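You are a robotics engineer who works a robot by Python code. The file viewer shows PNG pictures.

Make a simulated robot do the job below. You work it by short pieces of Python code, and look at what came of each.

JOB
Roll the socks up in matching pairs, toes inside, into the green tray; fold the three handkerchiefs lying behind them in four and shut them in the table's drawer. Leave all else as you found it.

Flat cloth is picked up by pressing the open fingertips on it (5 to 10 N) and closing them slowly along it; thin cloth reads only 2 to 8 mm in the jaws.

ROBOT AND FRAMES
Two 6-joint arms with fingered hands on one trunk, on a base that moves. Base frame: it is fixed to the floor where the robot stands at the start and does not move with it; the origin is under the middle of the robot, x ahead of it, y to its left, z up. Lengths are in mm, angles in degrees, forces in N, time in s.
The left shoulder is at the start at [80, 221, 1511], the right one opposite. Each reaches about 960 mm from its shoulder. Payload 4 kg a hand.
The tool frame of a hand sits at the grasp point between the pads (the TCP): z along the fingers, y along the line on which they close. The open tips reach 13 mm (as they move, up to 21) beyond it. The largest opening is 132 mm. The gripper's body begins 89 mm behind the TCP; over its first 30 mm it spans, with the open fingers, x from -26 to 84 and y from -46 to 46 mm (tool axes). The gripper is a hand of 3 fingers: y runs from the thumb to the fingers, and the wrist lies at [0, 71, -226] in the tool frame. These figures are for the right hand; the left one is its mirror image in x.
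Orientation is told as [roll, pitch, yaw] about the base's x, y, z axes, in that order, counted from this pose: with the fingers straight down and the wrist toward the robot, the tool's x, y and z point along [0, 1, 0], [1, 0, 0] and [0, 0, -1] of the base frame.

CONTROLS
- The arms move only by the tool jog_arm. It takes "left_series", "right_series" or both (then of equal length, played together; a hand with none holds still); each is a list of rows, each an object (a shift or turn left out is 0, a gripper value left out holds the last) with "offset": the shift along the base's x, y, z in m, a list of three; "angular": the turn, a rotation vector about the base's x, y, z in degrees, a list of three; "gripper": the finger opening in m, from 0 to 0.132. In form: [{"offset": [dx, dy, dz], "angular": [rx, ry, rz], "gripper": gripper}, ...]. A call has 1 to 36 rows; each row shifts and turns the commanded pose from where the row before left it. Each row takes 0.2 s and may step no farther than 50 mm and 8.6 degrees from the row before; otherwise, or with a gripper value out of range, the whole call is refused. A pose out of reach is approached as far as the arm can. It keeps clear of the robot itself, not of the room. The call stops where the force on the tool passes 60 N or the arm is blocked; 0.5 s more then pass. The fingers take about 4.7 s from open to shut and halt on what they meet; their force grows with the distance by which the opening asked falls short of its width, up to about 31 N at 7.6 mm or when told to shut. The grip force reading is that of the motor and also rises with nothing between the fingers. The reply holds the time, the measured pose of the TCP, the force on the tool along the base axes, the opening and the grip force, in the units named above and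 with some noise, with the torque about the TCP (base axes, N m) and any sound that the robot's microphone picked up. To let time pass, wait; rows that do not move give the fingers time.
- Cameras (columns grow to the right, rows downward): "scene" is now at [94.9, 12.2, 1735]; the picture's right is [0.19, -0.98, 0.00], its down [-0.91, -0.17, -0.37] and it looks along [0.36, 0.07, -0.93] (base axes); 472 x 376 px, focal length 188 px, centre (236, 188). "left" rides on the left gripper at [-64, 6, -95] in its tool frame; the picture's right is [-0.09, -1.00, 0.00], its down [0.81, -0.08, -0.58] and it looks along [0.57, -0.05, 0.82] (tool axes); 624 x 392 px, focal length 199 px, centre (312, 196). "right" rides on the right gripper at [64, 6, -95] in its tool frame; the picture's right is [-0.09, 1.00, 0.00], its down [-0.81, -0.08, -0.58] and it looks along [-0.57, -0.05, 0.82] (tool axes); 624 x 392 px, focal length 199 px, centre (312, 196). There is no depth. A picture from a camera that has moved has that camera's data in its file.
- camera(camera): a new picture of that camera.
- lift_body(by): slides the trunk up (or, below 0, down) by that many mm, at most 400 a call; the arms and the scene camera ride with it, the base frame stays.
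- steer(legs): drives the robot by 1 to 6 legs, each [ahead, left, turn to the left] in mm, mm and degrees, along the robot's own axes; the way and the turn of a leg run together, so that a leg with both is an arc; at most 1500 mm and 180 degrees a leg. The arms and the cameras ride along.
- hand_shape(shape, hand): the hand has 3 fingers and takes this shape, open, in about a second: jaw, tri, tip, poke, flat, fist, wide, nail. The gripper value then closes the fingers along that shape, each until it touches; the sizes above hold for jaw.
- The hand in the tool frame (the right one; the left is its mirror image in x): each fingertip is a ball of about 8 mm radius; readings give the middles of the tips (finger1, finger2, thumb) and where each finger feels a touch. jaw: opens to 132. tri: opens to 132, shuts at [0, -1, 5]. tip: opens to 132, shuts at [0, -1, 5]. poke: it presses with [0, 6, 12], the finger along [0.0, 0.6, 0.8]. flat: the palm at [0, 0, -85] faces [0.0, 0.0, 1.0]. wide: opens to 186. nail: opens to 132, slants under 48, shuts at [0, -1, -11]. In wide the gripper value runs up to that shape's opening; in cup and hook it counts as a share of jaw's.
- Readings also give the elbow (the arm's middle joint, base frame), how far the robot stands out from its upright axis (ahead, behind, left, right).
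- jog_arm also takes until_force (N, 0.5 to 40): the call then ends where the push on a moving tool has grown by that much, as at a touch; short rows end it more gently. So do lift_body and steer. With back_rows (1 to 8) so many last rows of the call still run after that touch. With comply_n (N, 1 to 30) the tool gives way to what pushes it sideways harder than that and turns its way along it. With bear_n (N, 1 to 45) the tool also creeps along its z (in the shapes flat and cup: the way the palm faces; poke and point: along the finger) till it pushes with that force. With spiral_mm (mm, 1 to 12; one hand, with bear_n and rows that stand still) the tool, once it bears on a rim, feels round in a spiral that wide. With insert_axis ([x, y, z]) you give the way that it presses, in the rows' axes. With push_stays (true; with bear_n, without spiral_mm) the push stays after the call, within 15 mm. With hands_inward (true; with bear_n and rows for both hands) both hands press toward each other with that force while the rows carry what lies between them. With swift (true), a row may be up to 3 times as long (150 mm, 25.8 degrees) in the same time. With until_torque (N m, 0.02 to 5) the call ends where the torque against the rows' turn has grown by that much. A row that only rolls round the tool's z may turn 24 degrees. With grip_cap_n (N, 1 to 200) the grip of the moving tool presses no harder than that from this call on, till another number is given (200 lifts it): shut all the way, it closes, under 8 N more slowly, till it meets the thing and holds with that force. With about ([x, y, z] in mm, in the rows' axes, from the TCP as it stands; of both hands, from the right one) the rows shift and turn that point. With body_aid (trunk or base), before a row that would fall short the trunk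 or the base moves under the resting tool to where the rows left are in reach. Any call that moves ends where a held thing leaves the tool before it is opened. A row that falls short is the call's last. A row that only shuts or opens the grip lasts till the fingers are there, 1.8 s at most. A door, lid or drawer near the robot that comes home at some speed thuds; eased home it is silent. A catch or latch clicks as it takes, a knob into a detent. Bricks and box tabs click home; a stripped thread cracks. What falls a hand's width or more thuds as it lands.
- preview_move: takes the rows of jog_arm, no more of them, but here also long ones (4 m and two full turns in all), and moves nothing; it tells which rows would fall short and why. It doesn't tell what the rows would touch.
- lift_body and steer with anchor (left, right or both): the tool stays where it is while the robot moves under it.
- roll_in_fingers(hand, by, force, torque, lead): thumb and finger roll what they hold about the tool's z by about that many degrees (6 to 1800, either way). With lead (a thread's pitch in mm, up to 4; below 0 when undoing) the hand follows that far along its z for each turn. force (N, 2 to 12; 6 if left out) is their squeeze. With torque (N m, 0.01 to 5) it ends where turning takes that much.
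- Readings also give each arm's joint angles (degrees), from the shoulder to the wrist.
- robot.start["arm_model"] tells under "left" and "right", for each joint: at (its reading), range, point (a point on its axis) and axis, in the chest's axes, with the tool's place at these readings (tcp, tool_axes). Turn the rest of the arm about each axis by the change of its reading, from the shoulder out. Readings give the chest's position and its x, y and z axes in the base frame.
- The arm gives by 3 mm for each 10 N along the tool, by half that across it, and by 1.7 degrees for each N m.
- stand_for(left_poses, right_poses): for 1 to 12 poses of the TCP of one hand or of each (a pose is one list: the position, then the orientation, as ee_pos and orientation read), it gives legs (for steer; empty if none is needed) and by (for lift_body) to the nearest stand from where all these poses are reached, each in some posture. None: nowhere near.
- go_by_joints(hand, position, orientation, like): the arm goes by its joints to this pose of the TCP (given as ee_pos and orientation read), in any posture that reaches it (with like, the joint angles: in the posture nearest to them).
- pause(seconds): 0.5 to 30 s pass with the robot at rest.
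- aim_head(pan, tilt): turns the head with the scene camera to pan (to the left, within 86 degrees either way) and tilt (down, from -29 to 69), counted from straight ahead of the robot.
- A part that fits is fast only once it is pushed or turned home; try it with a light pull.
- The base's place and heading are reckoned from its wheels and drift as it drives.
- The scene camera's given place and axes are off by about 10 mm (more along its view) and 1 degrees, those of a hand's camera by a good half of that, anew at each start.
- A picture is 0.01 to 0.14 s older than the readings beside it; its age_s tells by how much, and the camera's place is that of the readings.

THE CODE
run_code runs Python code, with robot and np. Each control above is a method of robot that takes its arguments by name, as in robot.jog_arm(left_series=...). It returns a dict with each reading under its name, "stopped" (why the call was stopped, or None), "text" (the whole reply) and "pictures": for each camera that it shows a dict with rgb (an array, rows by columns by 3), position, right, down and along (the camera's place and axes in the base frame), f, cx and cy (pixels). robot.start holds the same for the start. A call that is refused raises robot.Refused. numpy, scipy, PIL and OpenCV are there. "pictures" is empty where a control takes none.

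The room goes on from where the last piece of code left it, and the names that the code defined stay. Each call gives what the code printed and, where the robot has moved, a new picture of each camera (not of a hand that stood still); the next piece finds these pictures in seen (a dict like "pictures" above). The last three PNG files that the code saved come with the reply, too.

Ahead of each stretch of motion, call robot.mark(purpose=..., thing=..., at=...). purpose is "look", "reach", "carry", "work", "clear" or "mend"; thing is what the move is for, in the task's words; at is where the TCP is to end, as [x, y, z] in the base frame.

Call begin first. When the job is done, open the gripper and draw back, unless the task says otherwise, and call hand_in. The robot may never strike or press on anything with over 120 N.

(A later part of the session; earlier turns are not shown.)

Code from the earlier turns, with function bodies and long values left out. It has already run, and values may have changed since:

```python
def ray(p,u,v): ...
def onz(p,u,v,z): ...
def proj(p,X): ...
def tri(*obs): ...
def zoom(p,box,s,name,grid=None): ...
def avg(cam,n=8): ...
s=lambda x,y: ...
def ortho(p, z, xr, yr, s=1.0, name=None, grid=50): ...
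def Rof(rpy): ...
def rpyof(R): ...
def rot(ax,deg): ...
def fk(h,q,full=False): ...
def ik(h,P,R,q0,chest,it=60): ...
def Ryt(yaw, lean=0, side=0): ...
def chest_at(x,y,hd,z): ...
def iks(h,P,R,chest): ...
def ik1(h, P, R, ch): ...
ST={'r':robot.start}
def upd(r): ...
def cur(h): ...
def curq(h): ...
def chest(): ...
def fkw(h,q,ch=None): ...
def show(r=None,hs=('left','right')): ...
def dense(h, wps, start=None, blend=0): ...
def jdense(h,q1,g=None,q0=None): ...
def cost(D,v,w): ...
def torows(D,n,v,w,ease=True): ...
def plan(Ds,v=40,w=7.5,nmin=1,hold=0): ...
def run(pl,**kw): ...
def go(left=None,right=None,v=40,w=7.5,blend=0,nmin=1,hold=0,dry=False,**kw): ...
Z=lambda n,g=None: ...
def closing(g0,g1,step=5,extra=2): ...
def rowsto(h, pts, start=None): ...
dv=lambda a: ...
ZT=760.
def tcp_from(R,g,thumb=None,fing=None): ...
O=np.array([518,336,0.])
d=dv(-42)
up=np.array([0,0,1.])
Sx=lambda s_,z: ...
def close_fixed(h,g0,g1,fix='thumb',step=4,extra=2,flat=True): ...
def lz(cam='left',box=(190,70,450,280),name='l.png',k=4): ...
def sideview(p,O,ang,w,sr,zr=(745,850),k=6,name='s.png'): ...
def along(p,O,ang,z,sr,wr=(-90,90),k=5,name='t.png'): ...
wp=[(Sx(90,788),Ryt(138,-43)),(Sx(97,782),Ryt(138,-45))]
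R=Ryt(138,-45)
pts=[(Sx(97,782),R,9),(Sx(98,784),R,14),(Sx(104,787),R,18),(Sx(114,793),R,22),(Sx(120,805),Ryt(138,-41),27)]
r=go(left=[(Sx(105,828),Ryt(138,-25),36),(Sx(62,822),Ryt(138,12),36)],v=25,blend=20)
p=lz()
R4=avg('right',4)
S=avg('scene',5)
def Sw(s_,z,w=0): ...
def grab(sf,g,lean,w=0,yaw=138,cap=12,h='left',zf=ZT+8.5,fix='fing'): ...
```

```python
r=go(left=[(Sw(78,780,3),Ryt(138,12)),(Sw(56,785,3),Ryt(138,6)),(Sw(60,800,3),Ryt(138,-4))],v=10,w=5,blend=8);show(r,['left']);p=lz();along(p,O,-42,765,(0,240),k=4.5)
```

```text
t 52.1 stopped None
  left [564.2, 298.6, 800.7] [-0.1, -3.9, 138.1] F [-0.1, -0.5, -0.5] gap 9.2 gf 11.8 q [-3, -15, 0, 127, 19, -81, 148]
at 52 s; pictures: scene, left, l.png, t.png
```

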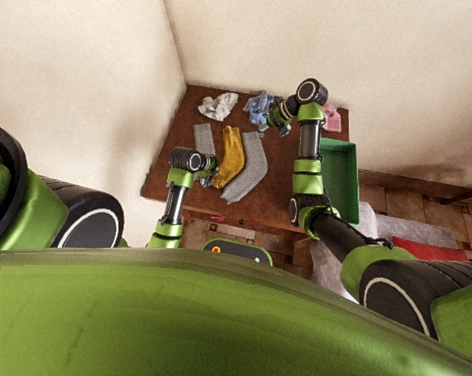

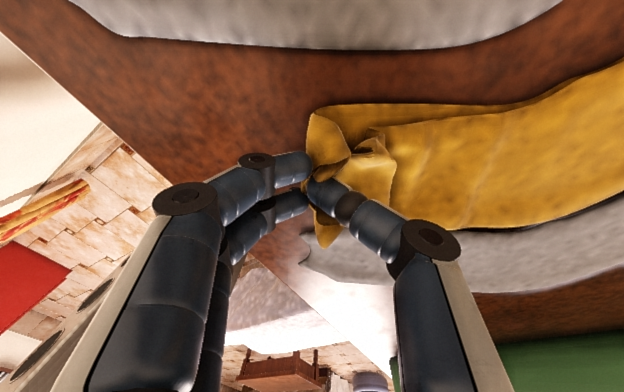

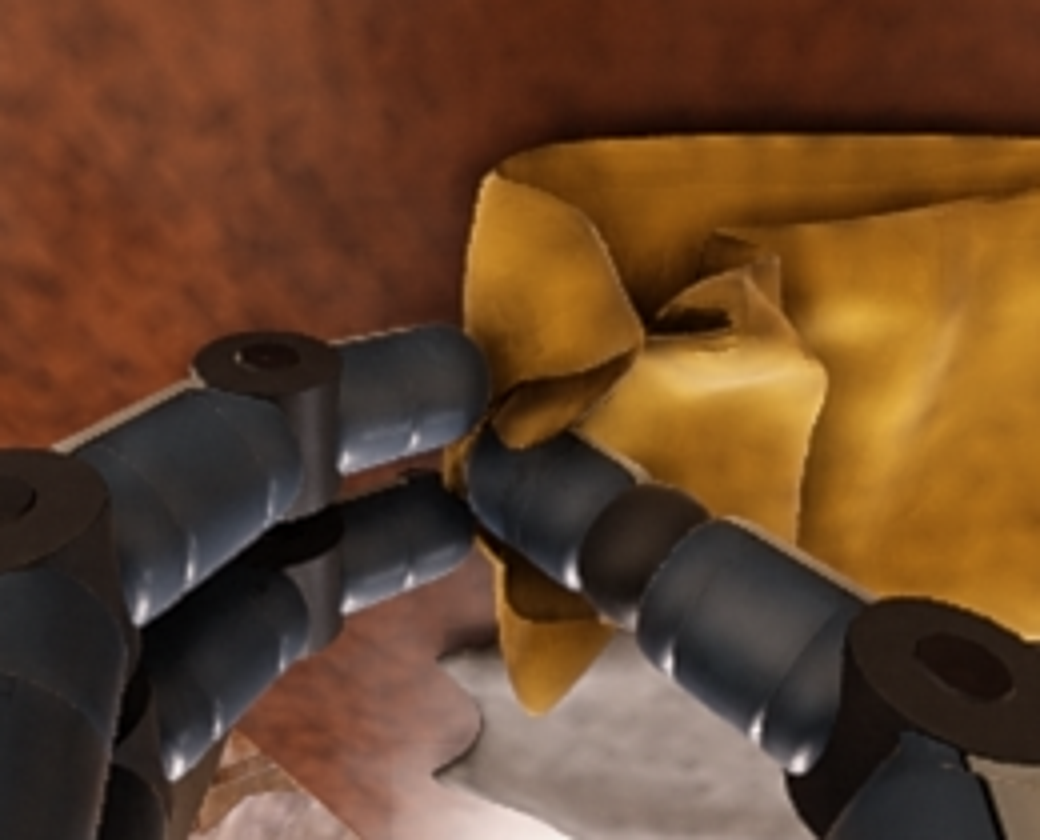

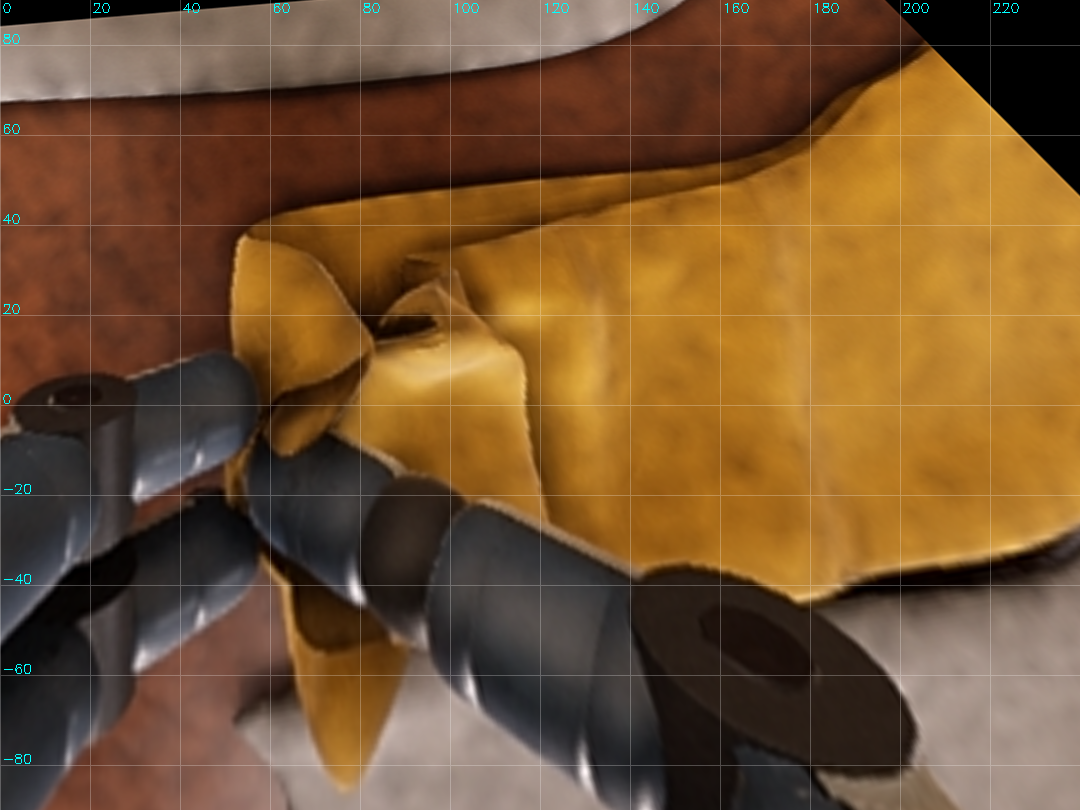

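```python
wp=[(Sw(s_,z,3),Ryt(138,l)) for s_,z,l in [(78,815,-12),(105,820,-20),(130,810,-27),(146,792,-32)]]
r=go(left=wp,v=12,w=5,blend=12);show(r,['left']);p=lz();along(p,O,-42,765,(0,240),k=4.5)
lz('right',(60,130,260,330),'r.png',5);
```

```text
t 54.6 stopped None
  left [628.9, 240.2, 791.2] [0.3, -32.2, 137.6] F [-2.5, -0.9, 0.4] gap 9.2 gf 12.4 q [-17, 12, 0, 96, 3, -100, 161]
at 55 s; pictures: scene, left, l.png, t.png, r.png
```

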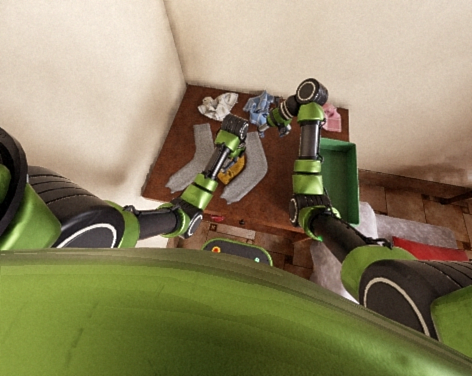

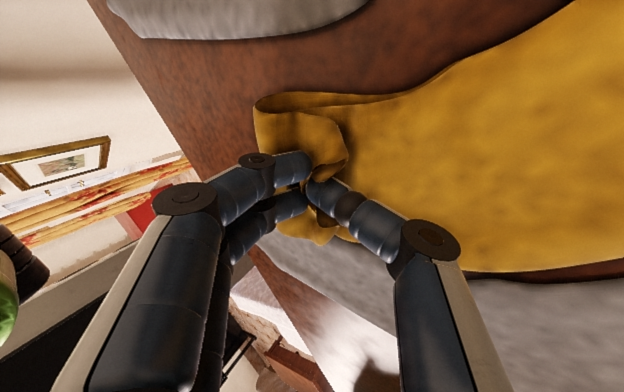

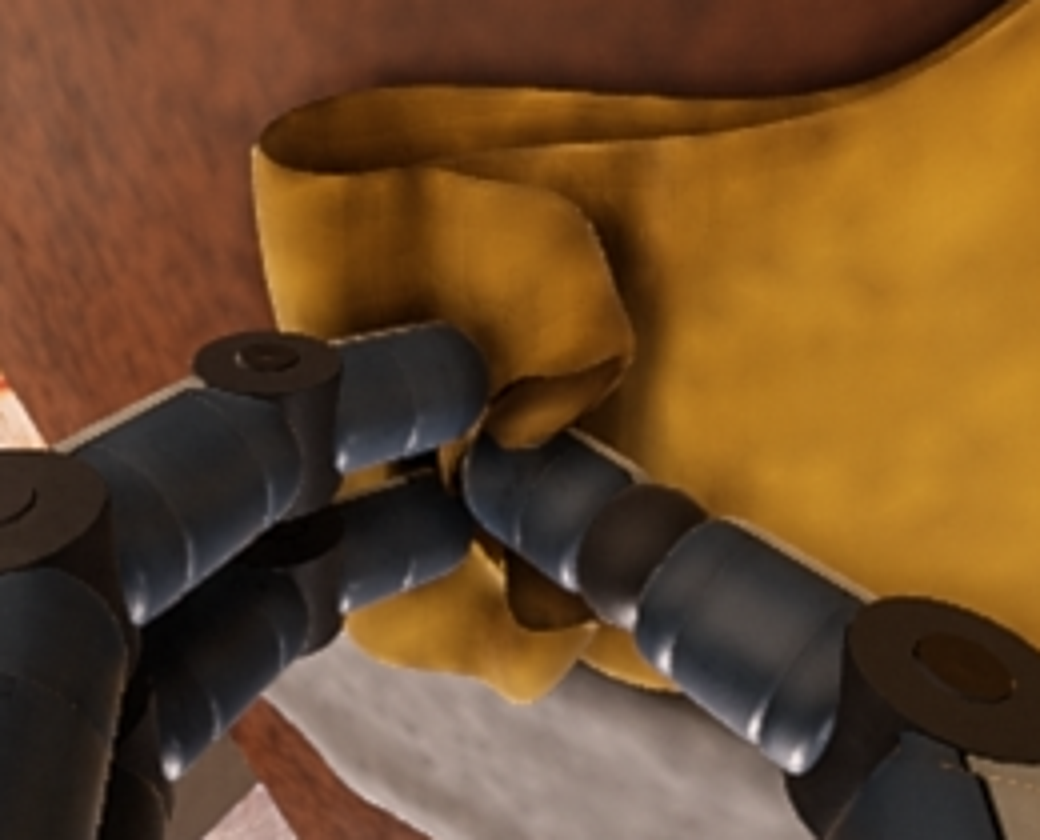

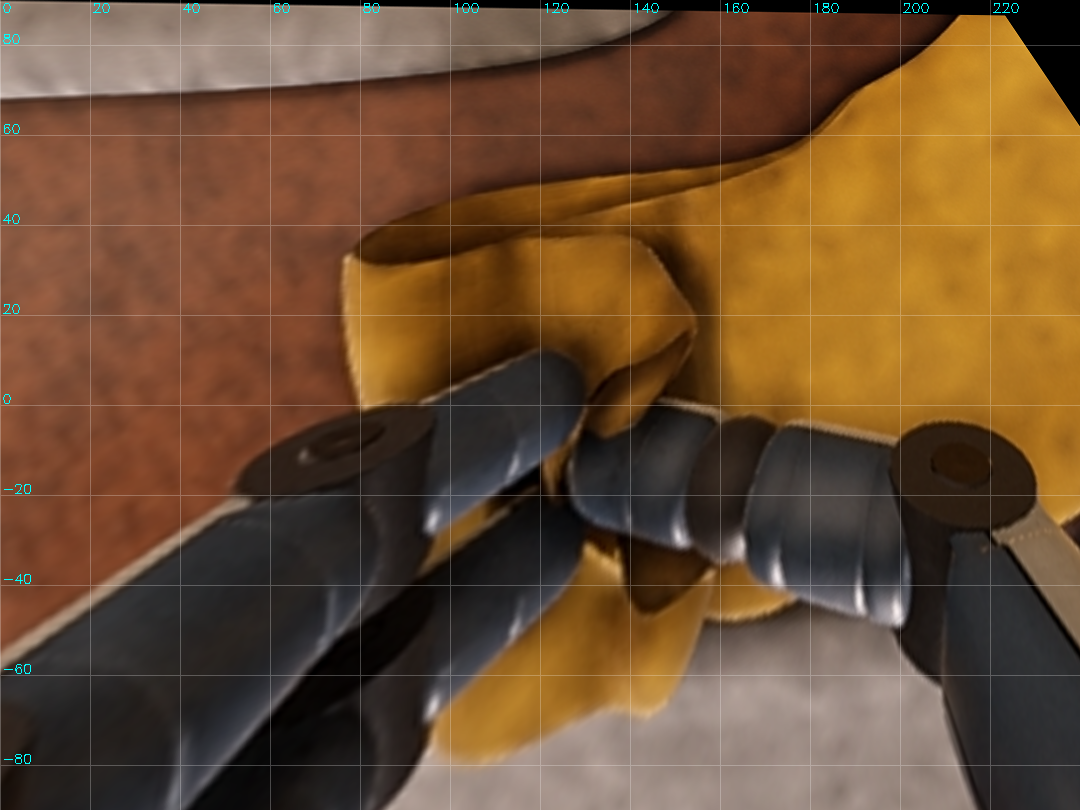

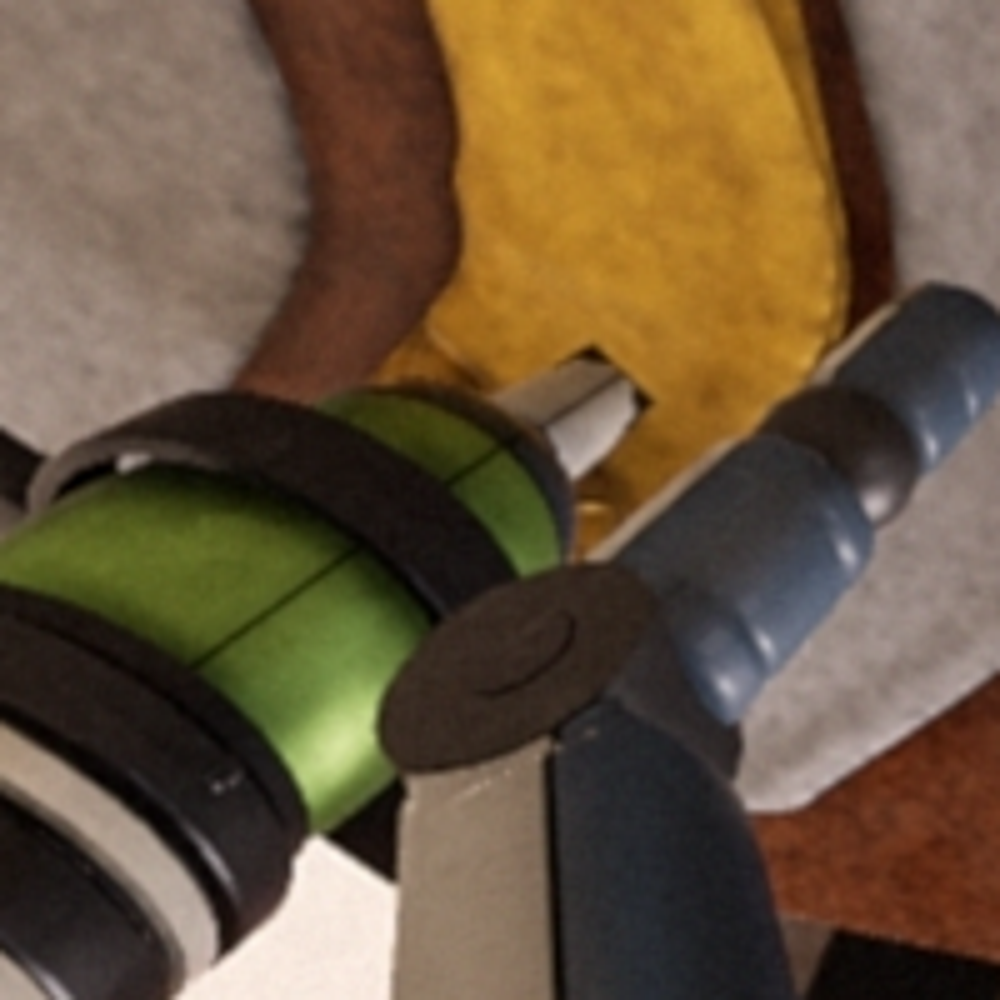

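```python
def release(h='left',press=3,g1=28,lean_end=0,yaw=138,lean0=-32):
    P,R=cur(h);g0=ST['r'][h+'_finger_gap'];F=P+R@np.array([0,g0/2+5,3.5])
    pts=[]
    n=5
    for k in range(1,n+1):
        g=g0+(g1-g0)*k/n;Rk=Ryt(yaw,lean0+(lean_end-lean0)*k/n)
        pts.append((tcp_from(Rk,g,fing=F-up*press*k/n),Rk,g))
    P=pts[-1][0]
    pts+=[(P+up*8,Ryt(yaw,lean_end+3),g1),(P+up*22,Ryt(yaw,lean_end+8),g1)]
    return upd(robot.jog_arm(**{h+'_series':rowsto(h,pts)}))
release(press=6)
r=go(left=[(Sw(108,826,0),Ryt(138,16),30)],v=20);show(r,['left']);p=lz();along(p,O,-42,772,(40,280),k=4.5)
```

```text
t 58.9 stopped None
  left [597.7, 264.9, 825.7] [0.0, 15.9, 138.0] F [1.6, 0.1, 0.0] gap 28.2 gf 0.1 q [0, -19, 0, 129, 34, -64, 141]
at 59 s; pictures: scene, left, l.png, t.png
```

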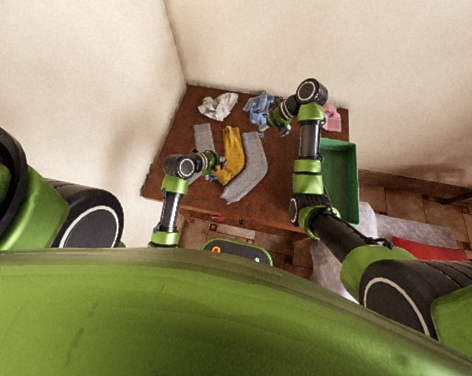

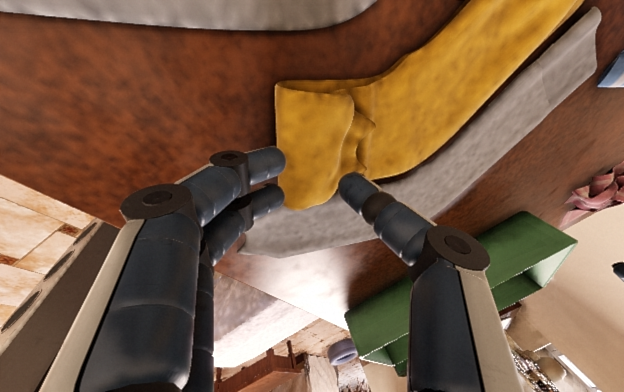

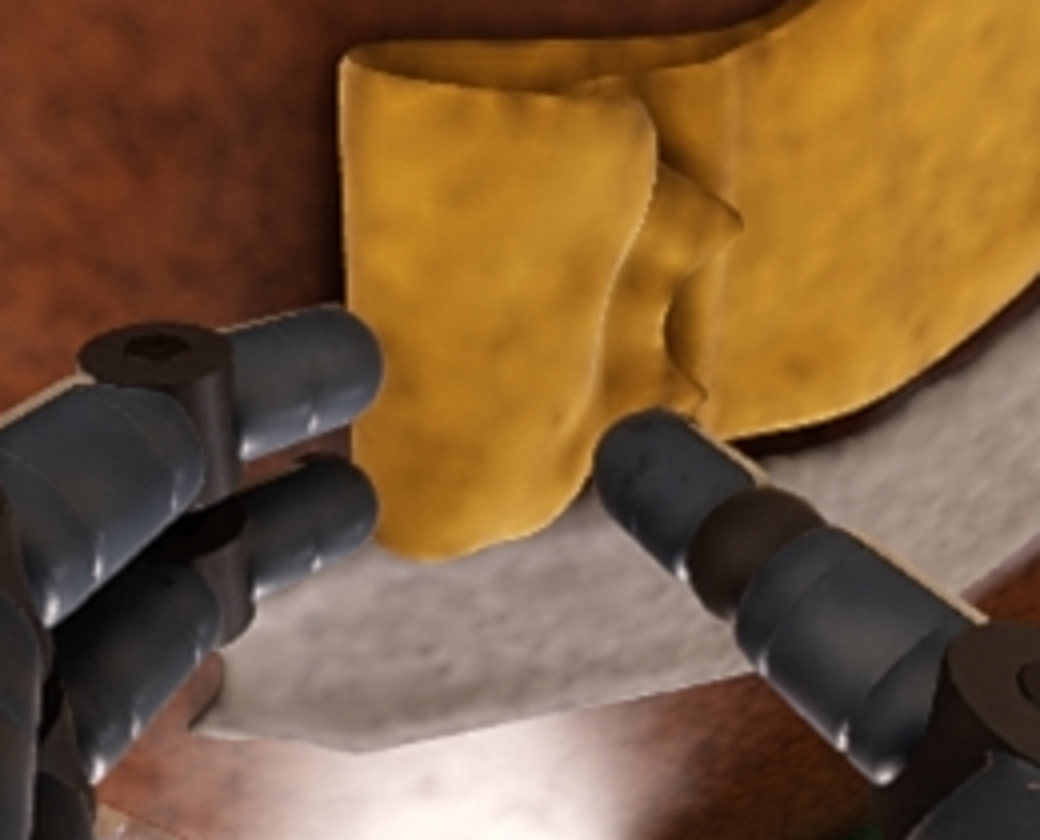

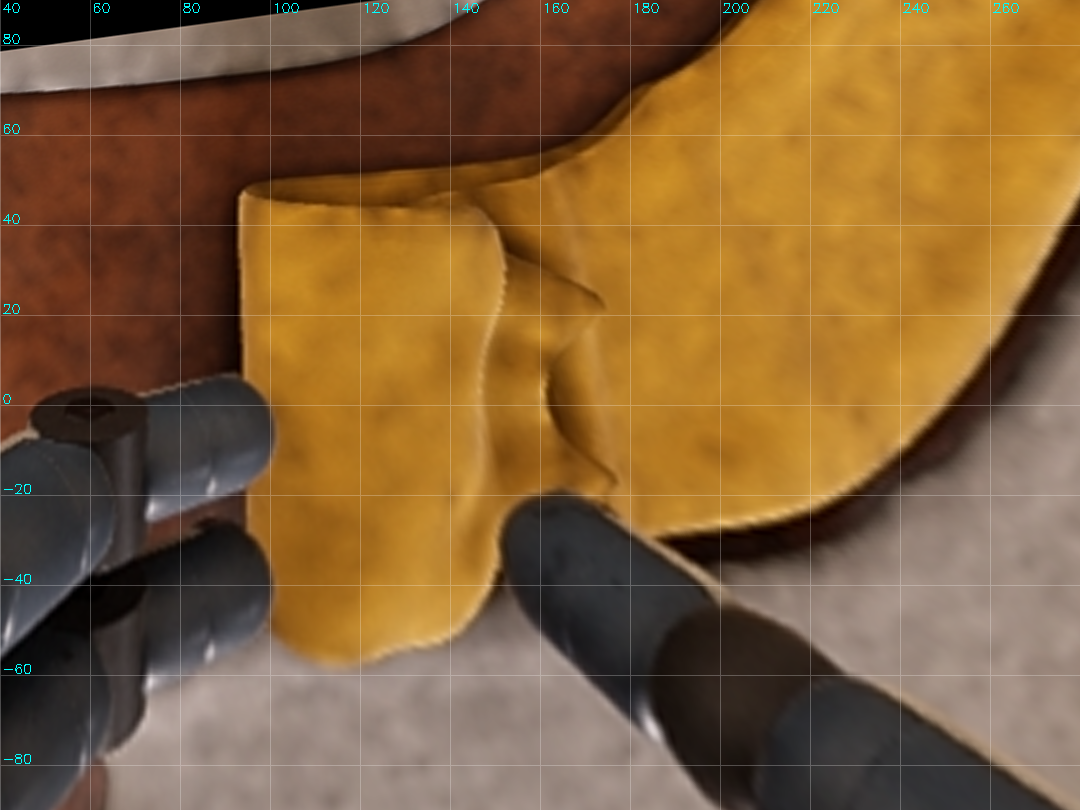

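```python
grab(84,27,16,w=2);lz(name='a.png');
wp=[(Sw(s_,z,w),Ryt(138,l)) for s_,z,w,l in [(97,795,2,8),(116,820,3,-4),(148,830,5,-16),(180,818,7,-26),(199,796,8,-32)]]
r=go(left=wp,v=14,w=5,blend=14);show(r,['left']);p=lz();along(p,O,-42,772,(80,320),k=4.5)
```

```text
t 60.2 stopped None
  left [595.9, 268.1, 779.7] [0.0, 15.9, 138.0] F [1.4, 0.3, 1.9] gap 26.2 gf 0.0 q [1, -21, 0, 122, 37, -58, 135]
   left_touch [[-11.8, 21.7, 13.8], [11.2, 21.1, 14.2], None]
t 62.5 stopped None
  left [588.0, 275.0, 777.5] [0.0, 16.1, 138.0] F [2.9, -0.8, 4.5] gap 13.2 gf 12.3 q [3, -22, 0, 123, 38, -58, 133]
[[-12.2, 10.0, 4.4], [11.6, 11.7, 4.4], [0.2, -11.1, 2.0]]
t 65.6 stopped None
  left [670.3, 208.9, 794.9] [-0.1, -32.2, 138.3] F [-2.8, -1.4, 0.6] gap 12.1 gf 11.6 q [-19, 20, 0, 86, 2, -98, 163]
at 66 s; pictures: scene, left, a.png, l.png, t.png
```

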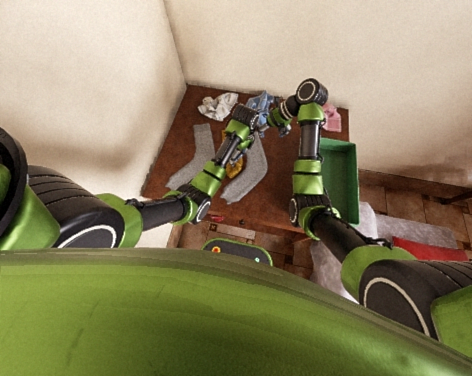

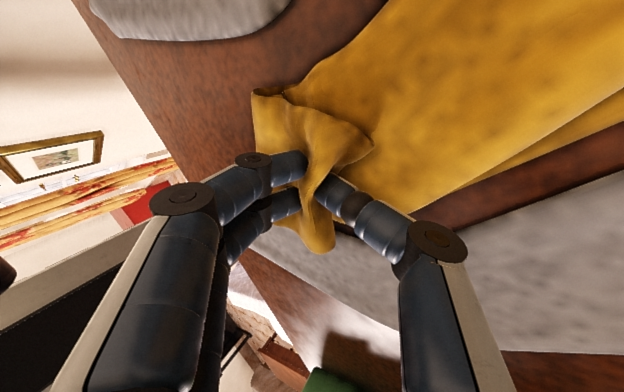

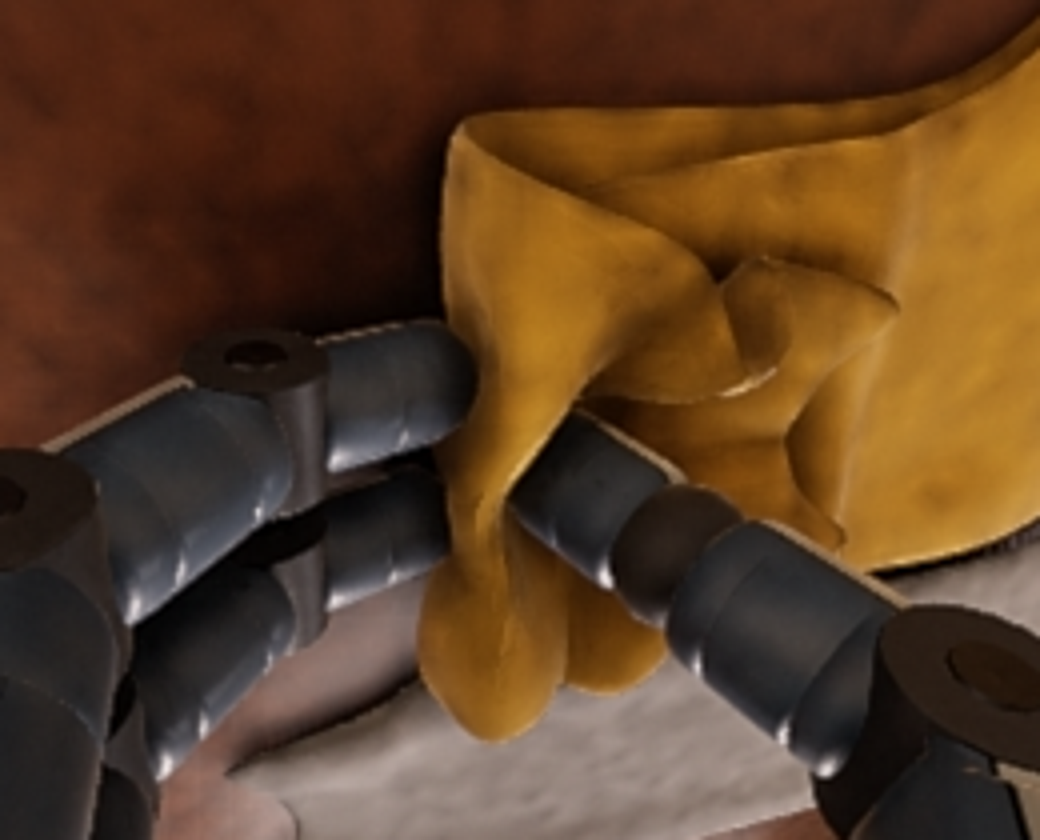

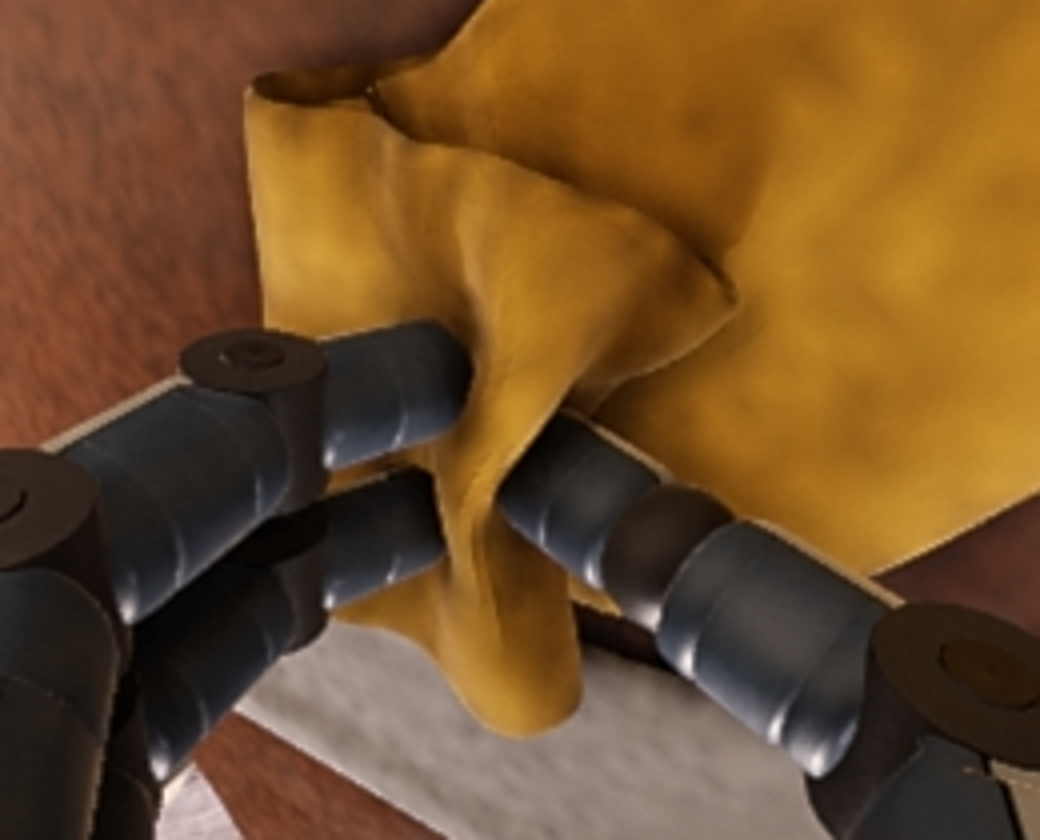

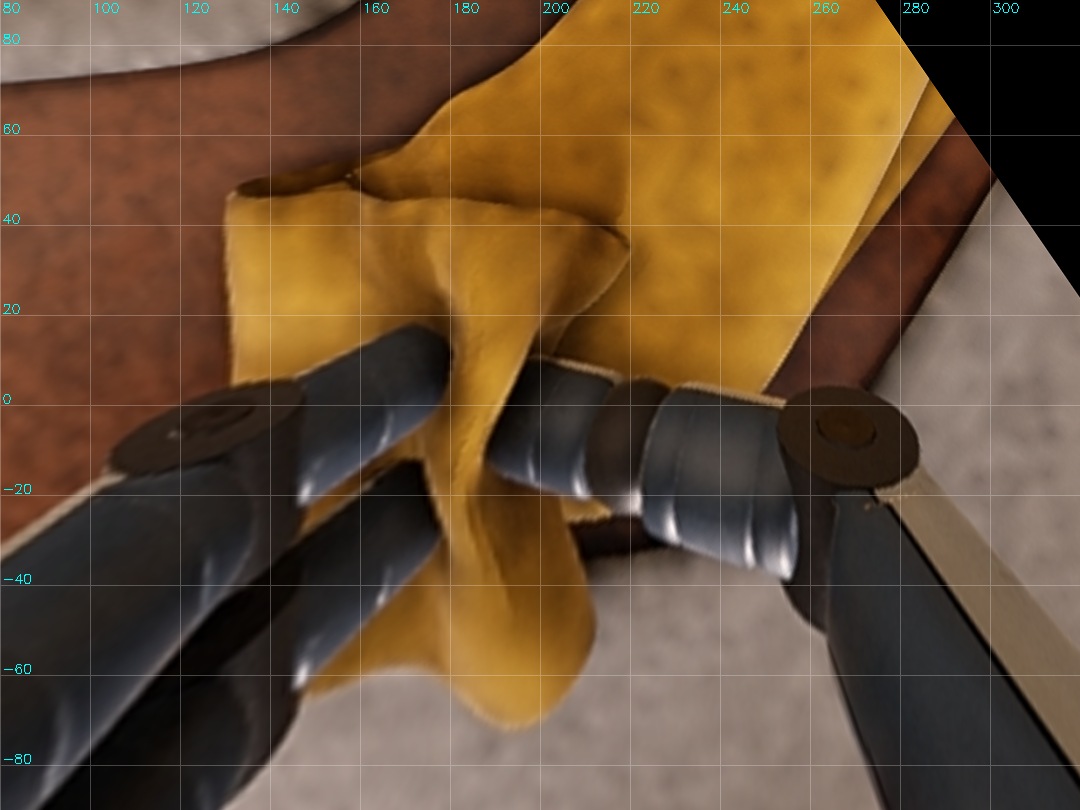

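```python
r=go(left=[(Sw(189,791,8),Ryt(138,-34))],v=6);show(r,['left'])
release(press=3,lean0=-34,g1=32)
r=go(left=[(Sw(158,835,4),Ryt(142,18),36)],v=20);show(r,['left']);p=lz();along(p,O,-42,775,(80,320),k=4.5)
lz('right',(60,100,260,300),'r.png',5);
```

```text
t 66.6 stopped None
  left [664.6, 215.2, 790.5] [-0.1, -33.7, 137.7] F [-2.2, -2.0, 0.9] gap 12.1 gf 12.0 q [-18, 19, 0, 85, 2, -98, 162]
t 70.1 stopped None
  left [638.4, 233.1, 834.7] [-0.2, 18.1, 142.2] F [1.8, 0.3, 0.0] gap 36.3 gf 0.0 q [-6, -14, 0, 125, 26, -59, 151]
at 70 s; pictures: scene, left, l.png, t.png, r.png
```

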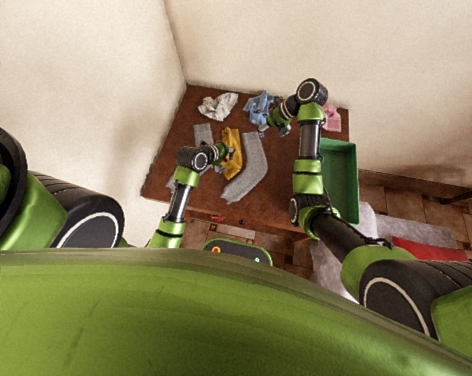

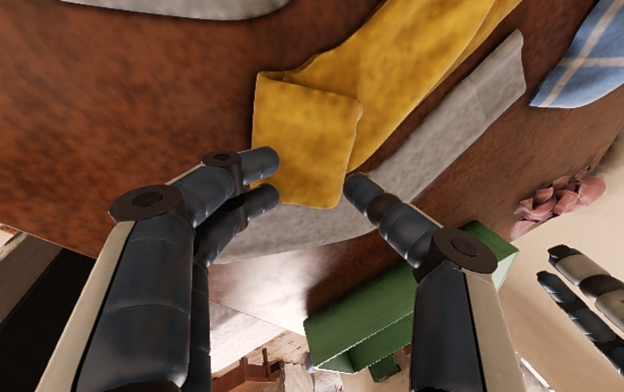

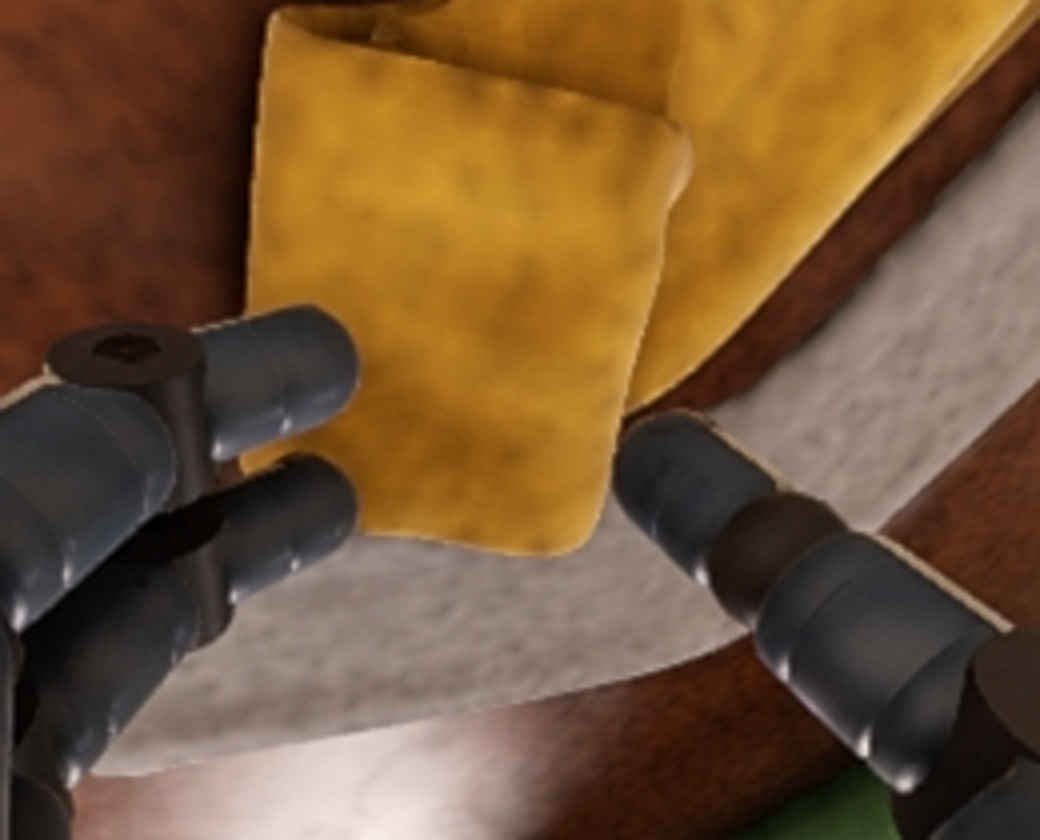

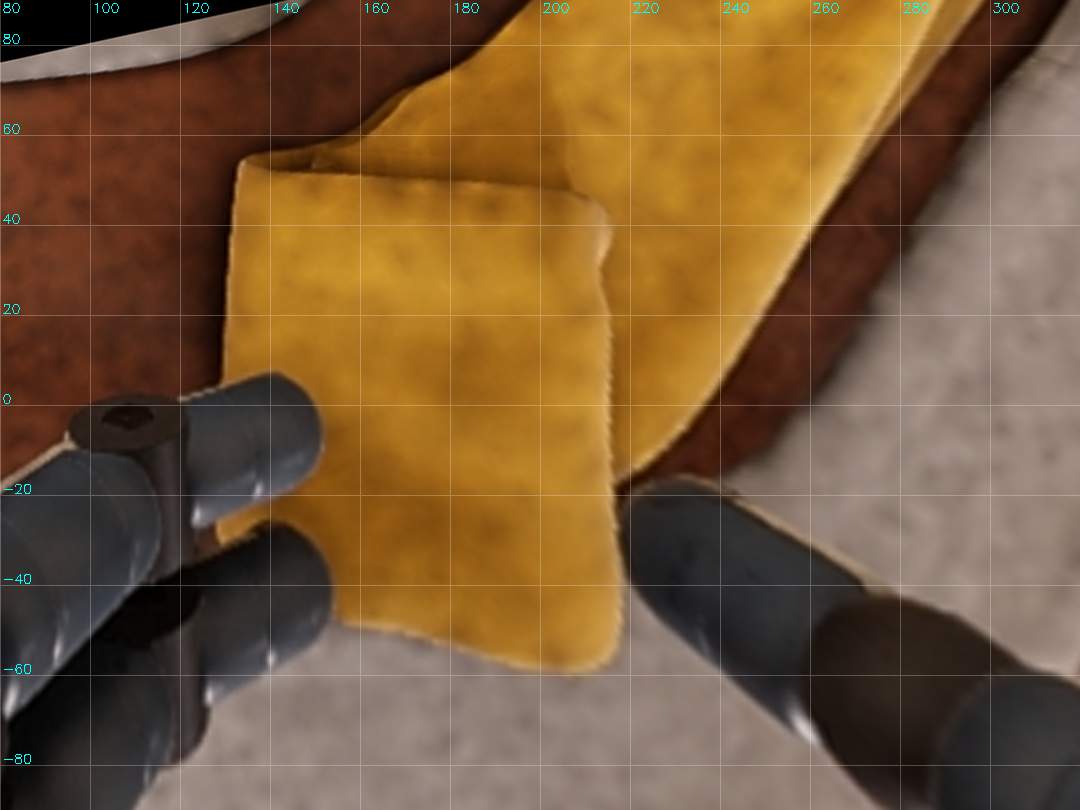

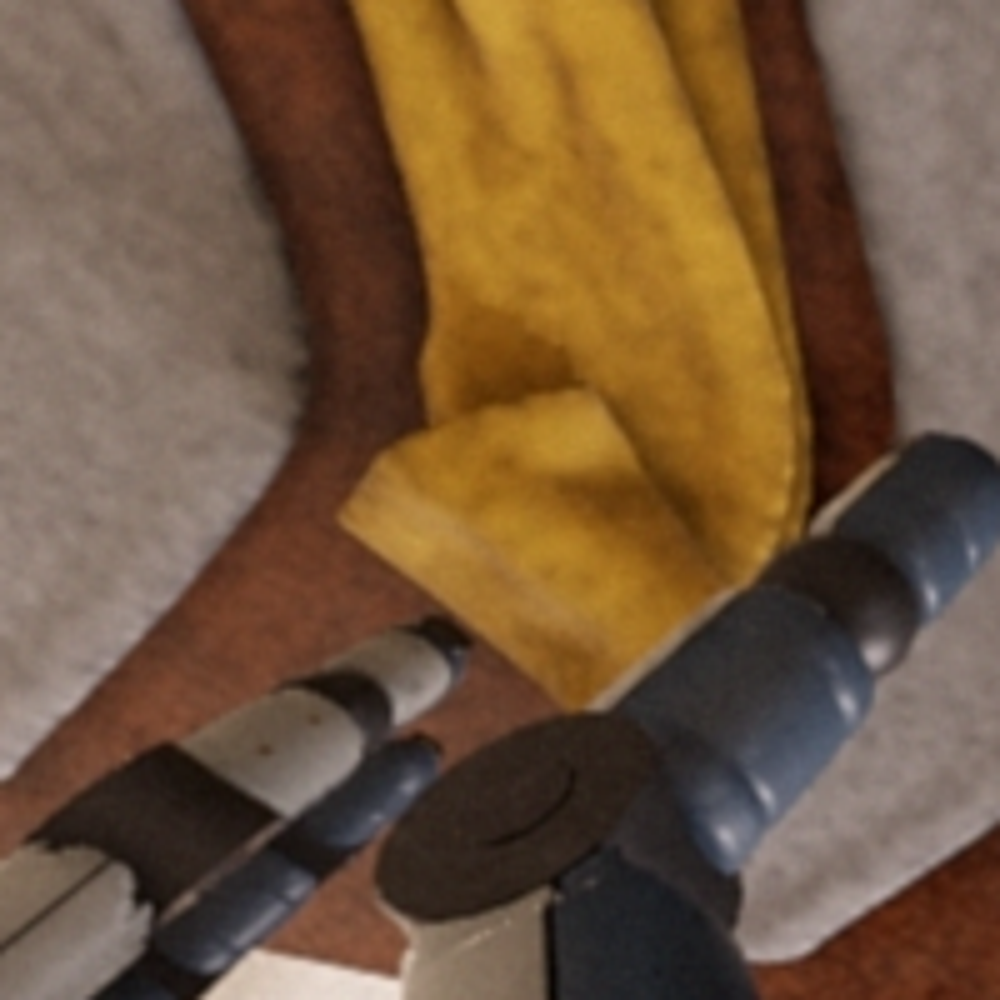

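```python
pl_=avg('left',3);pr_=avg('right',3)
def sw(X): return np.array([(X-O)@d,(X-O)@np.array([-d[1],d[0],0]),X[2]]).round(1)
X,e=tri((pl_,190+678/4,70+122/4),(pr_,60+590/5,100+388/5));print(sw(X),e)
X,e=tri((pl_,190+272/4,70+12/4),(pr_,60+342/5,100+512/5));print(sw(X),e)
along(pr_,O,-42,775,(80,320),k=4.5)
```

```text
[210.6  37.8 770.7] [9.126657814286736, 9.12665781428652]
[132.3  49.4 773.8] [5.09343037816322, 5.093430378163251]
at 70 s; pictures: t.png
```

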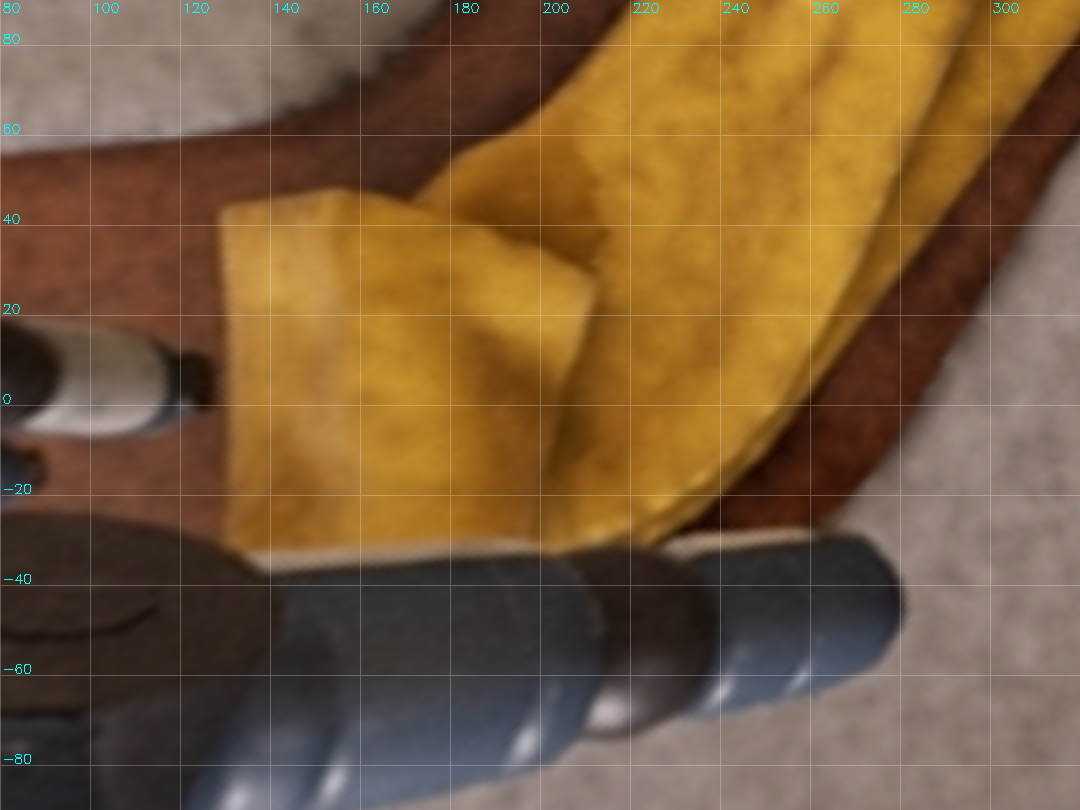

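```python
robot.mark(purpose='mend',thing='yellow socks (tighten the roll)',at=Sw(120,790).tolist())
r=go(left=[(Sw(198,815,4),Ryt(138,-4),28)],v=20)
grab(181,28,-8,w=4,zf=782.5);lz(name='a.png');
wp=[(Sw(s_,z,w),Ryt(138,l)) for s_,z,w,l in [(180,805,4,-6),(150,825,4,-2),(110,822,3,0),(88,812,3,0)]]
r=go(left=wp,v=14,w=5,blend=14);show(r,['left']);p=lz();lz('right',(60,130,260,330),'r.png',5);
```

```text
t 72.4 stopped None
  left [671.6, 202.3, 785.6] [-0.2, -8.3, 138.0] F [-0.8, -0.4, 3.8] gap 27.7 gf 0.1 q [-15, 6, 0, 103, 11, -79, 159]
t 74.6 stopped None
  left [662.8, 210.1, 786.9] [-0.2, -8.2, 138.0] F [-1.0, -0.1, 2.9] gap 7.3 gf 11.7 q [-15, 5, 0, 105, 11, -80, 159]
[[-11.8, 9.9, 4.6], [12.1, 11.7, 3.5], [0.1, -7.9, 2.4]]
t 77.1 stopped None
  left [586.1, 279.8, 811.4] [0.1, 0.0, 137.9] F [0.4, -0.8, 0.1] gap 6.6 gf 11.9 q [-4, -13, 0, 126, 21, -79, 150]
at 77 s; pictures: scene, left, a.png, l.png, r.png
```

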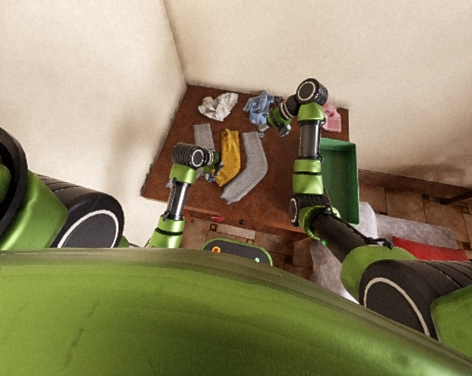

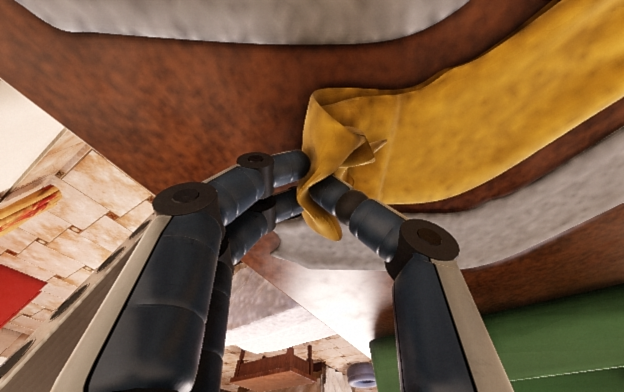

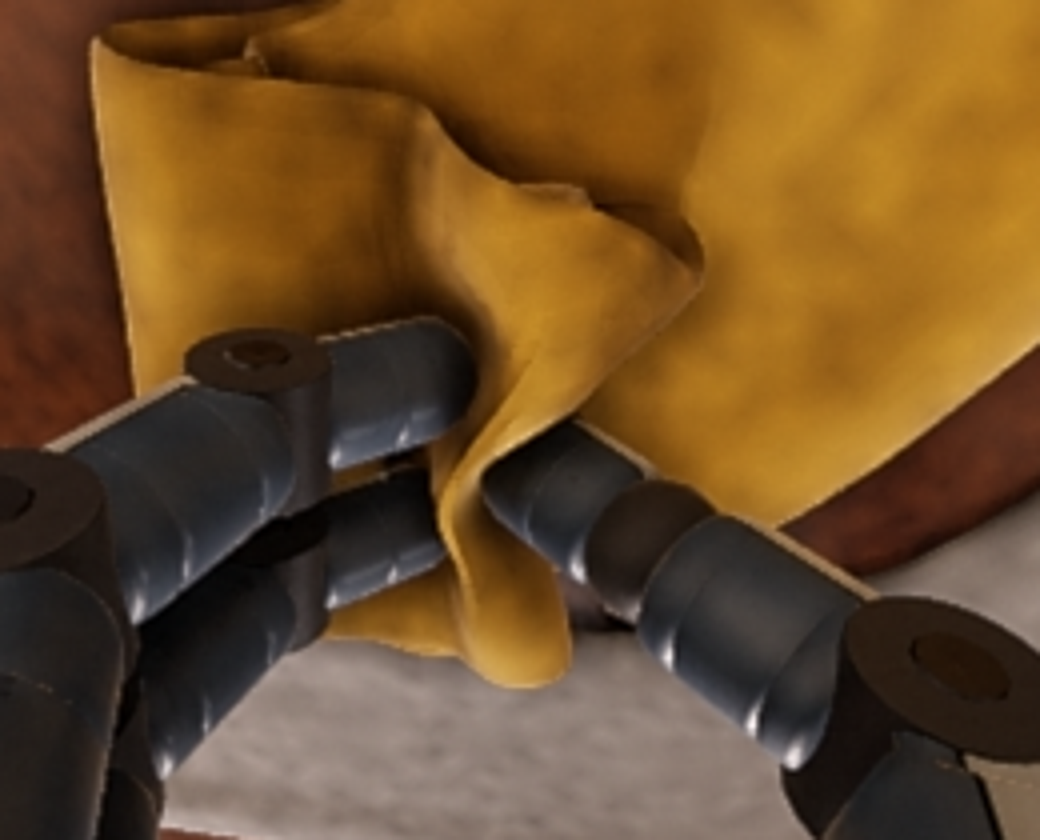

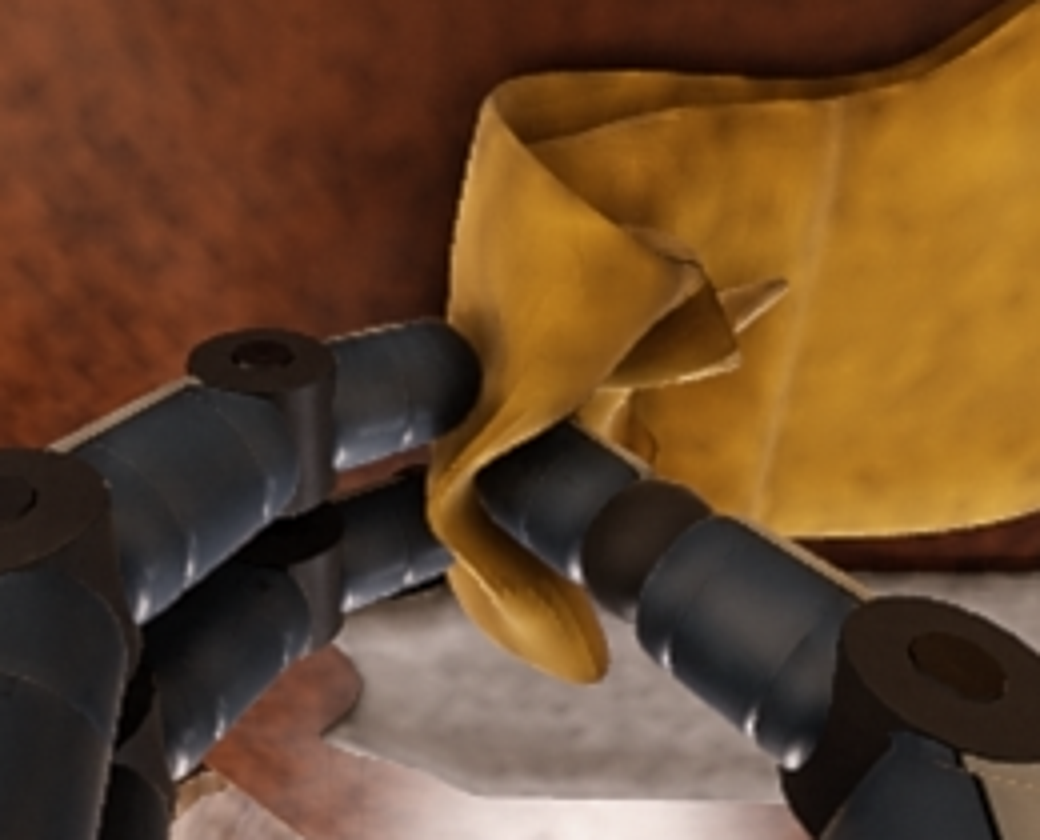

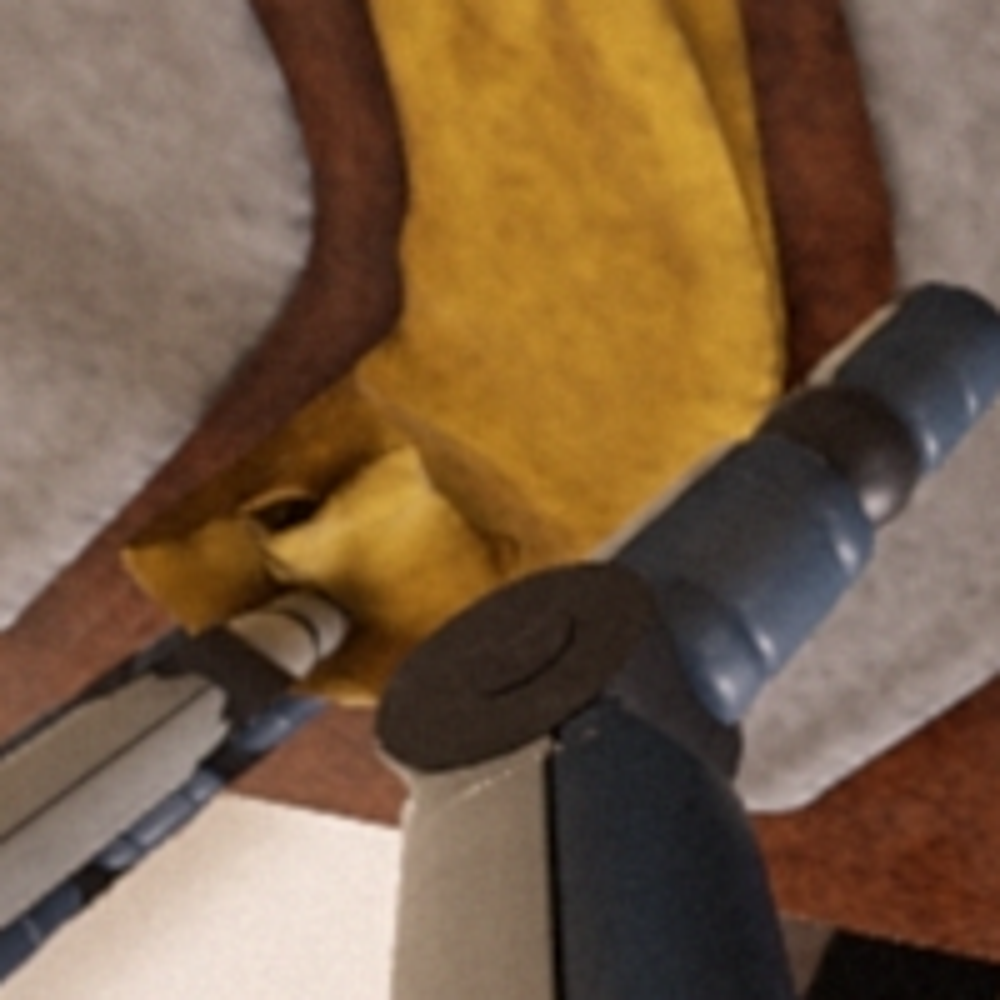

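```python
r=go(left=[(Sw(90,822,3),Ryt(138,-20)),(Sw(96,822,3),Ryt(138,-42)),(Sw(104,812,4),Ryt(138,-44))],v=10,w=6,blend=6);lz(name='a.png');lz('right',(60,130,260,330),'r.png',5);
r=go(left=[(Sw(120,803,5),Ryt(138,-42)),(Sw(131,794,6),Ryt(138,-36))],v=8,w=5,blend=6);show(r,['left']);p=lz();
```

```text
plan left n 10 margin 3 bad rows [] [ -17.   13.    0.   95.   -1. -112.  160.]
t 81.4 stopped None
  left [619.3, 252.9, 794.2] [-0.5, -36.3, 138.4] F [-3.4, -0.9, 0.5] gap 6.6 gf 11.9 q [-17, 12, 0, 95, 1, -104, 161]
at 81 s; pictures: scene, left, a.png, r.png, l.png
```

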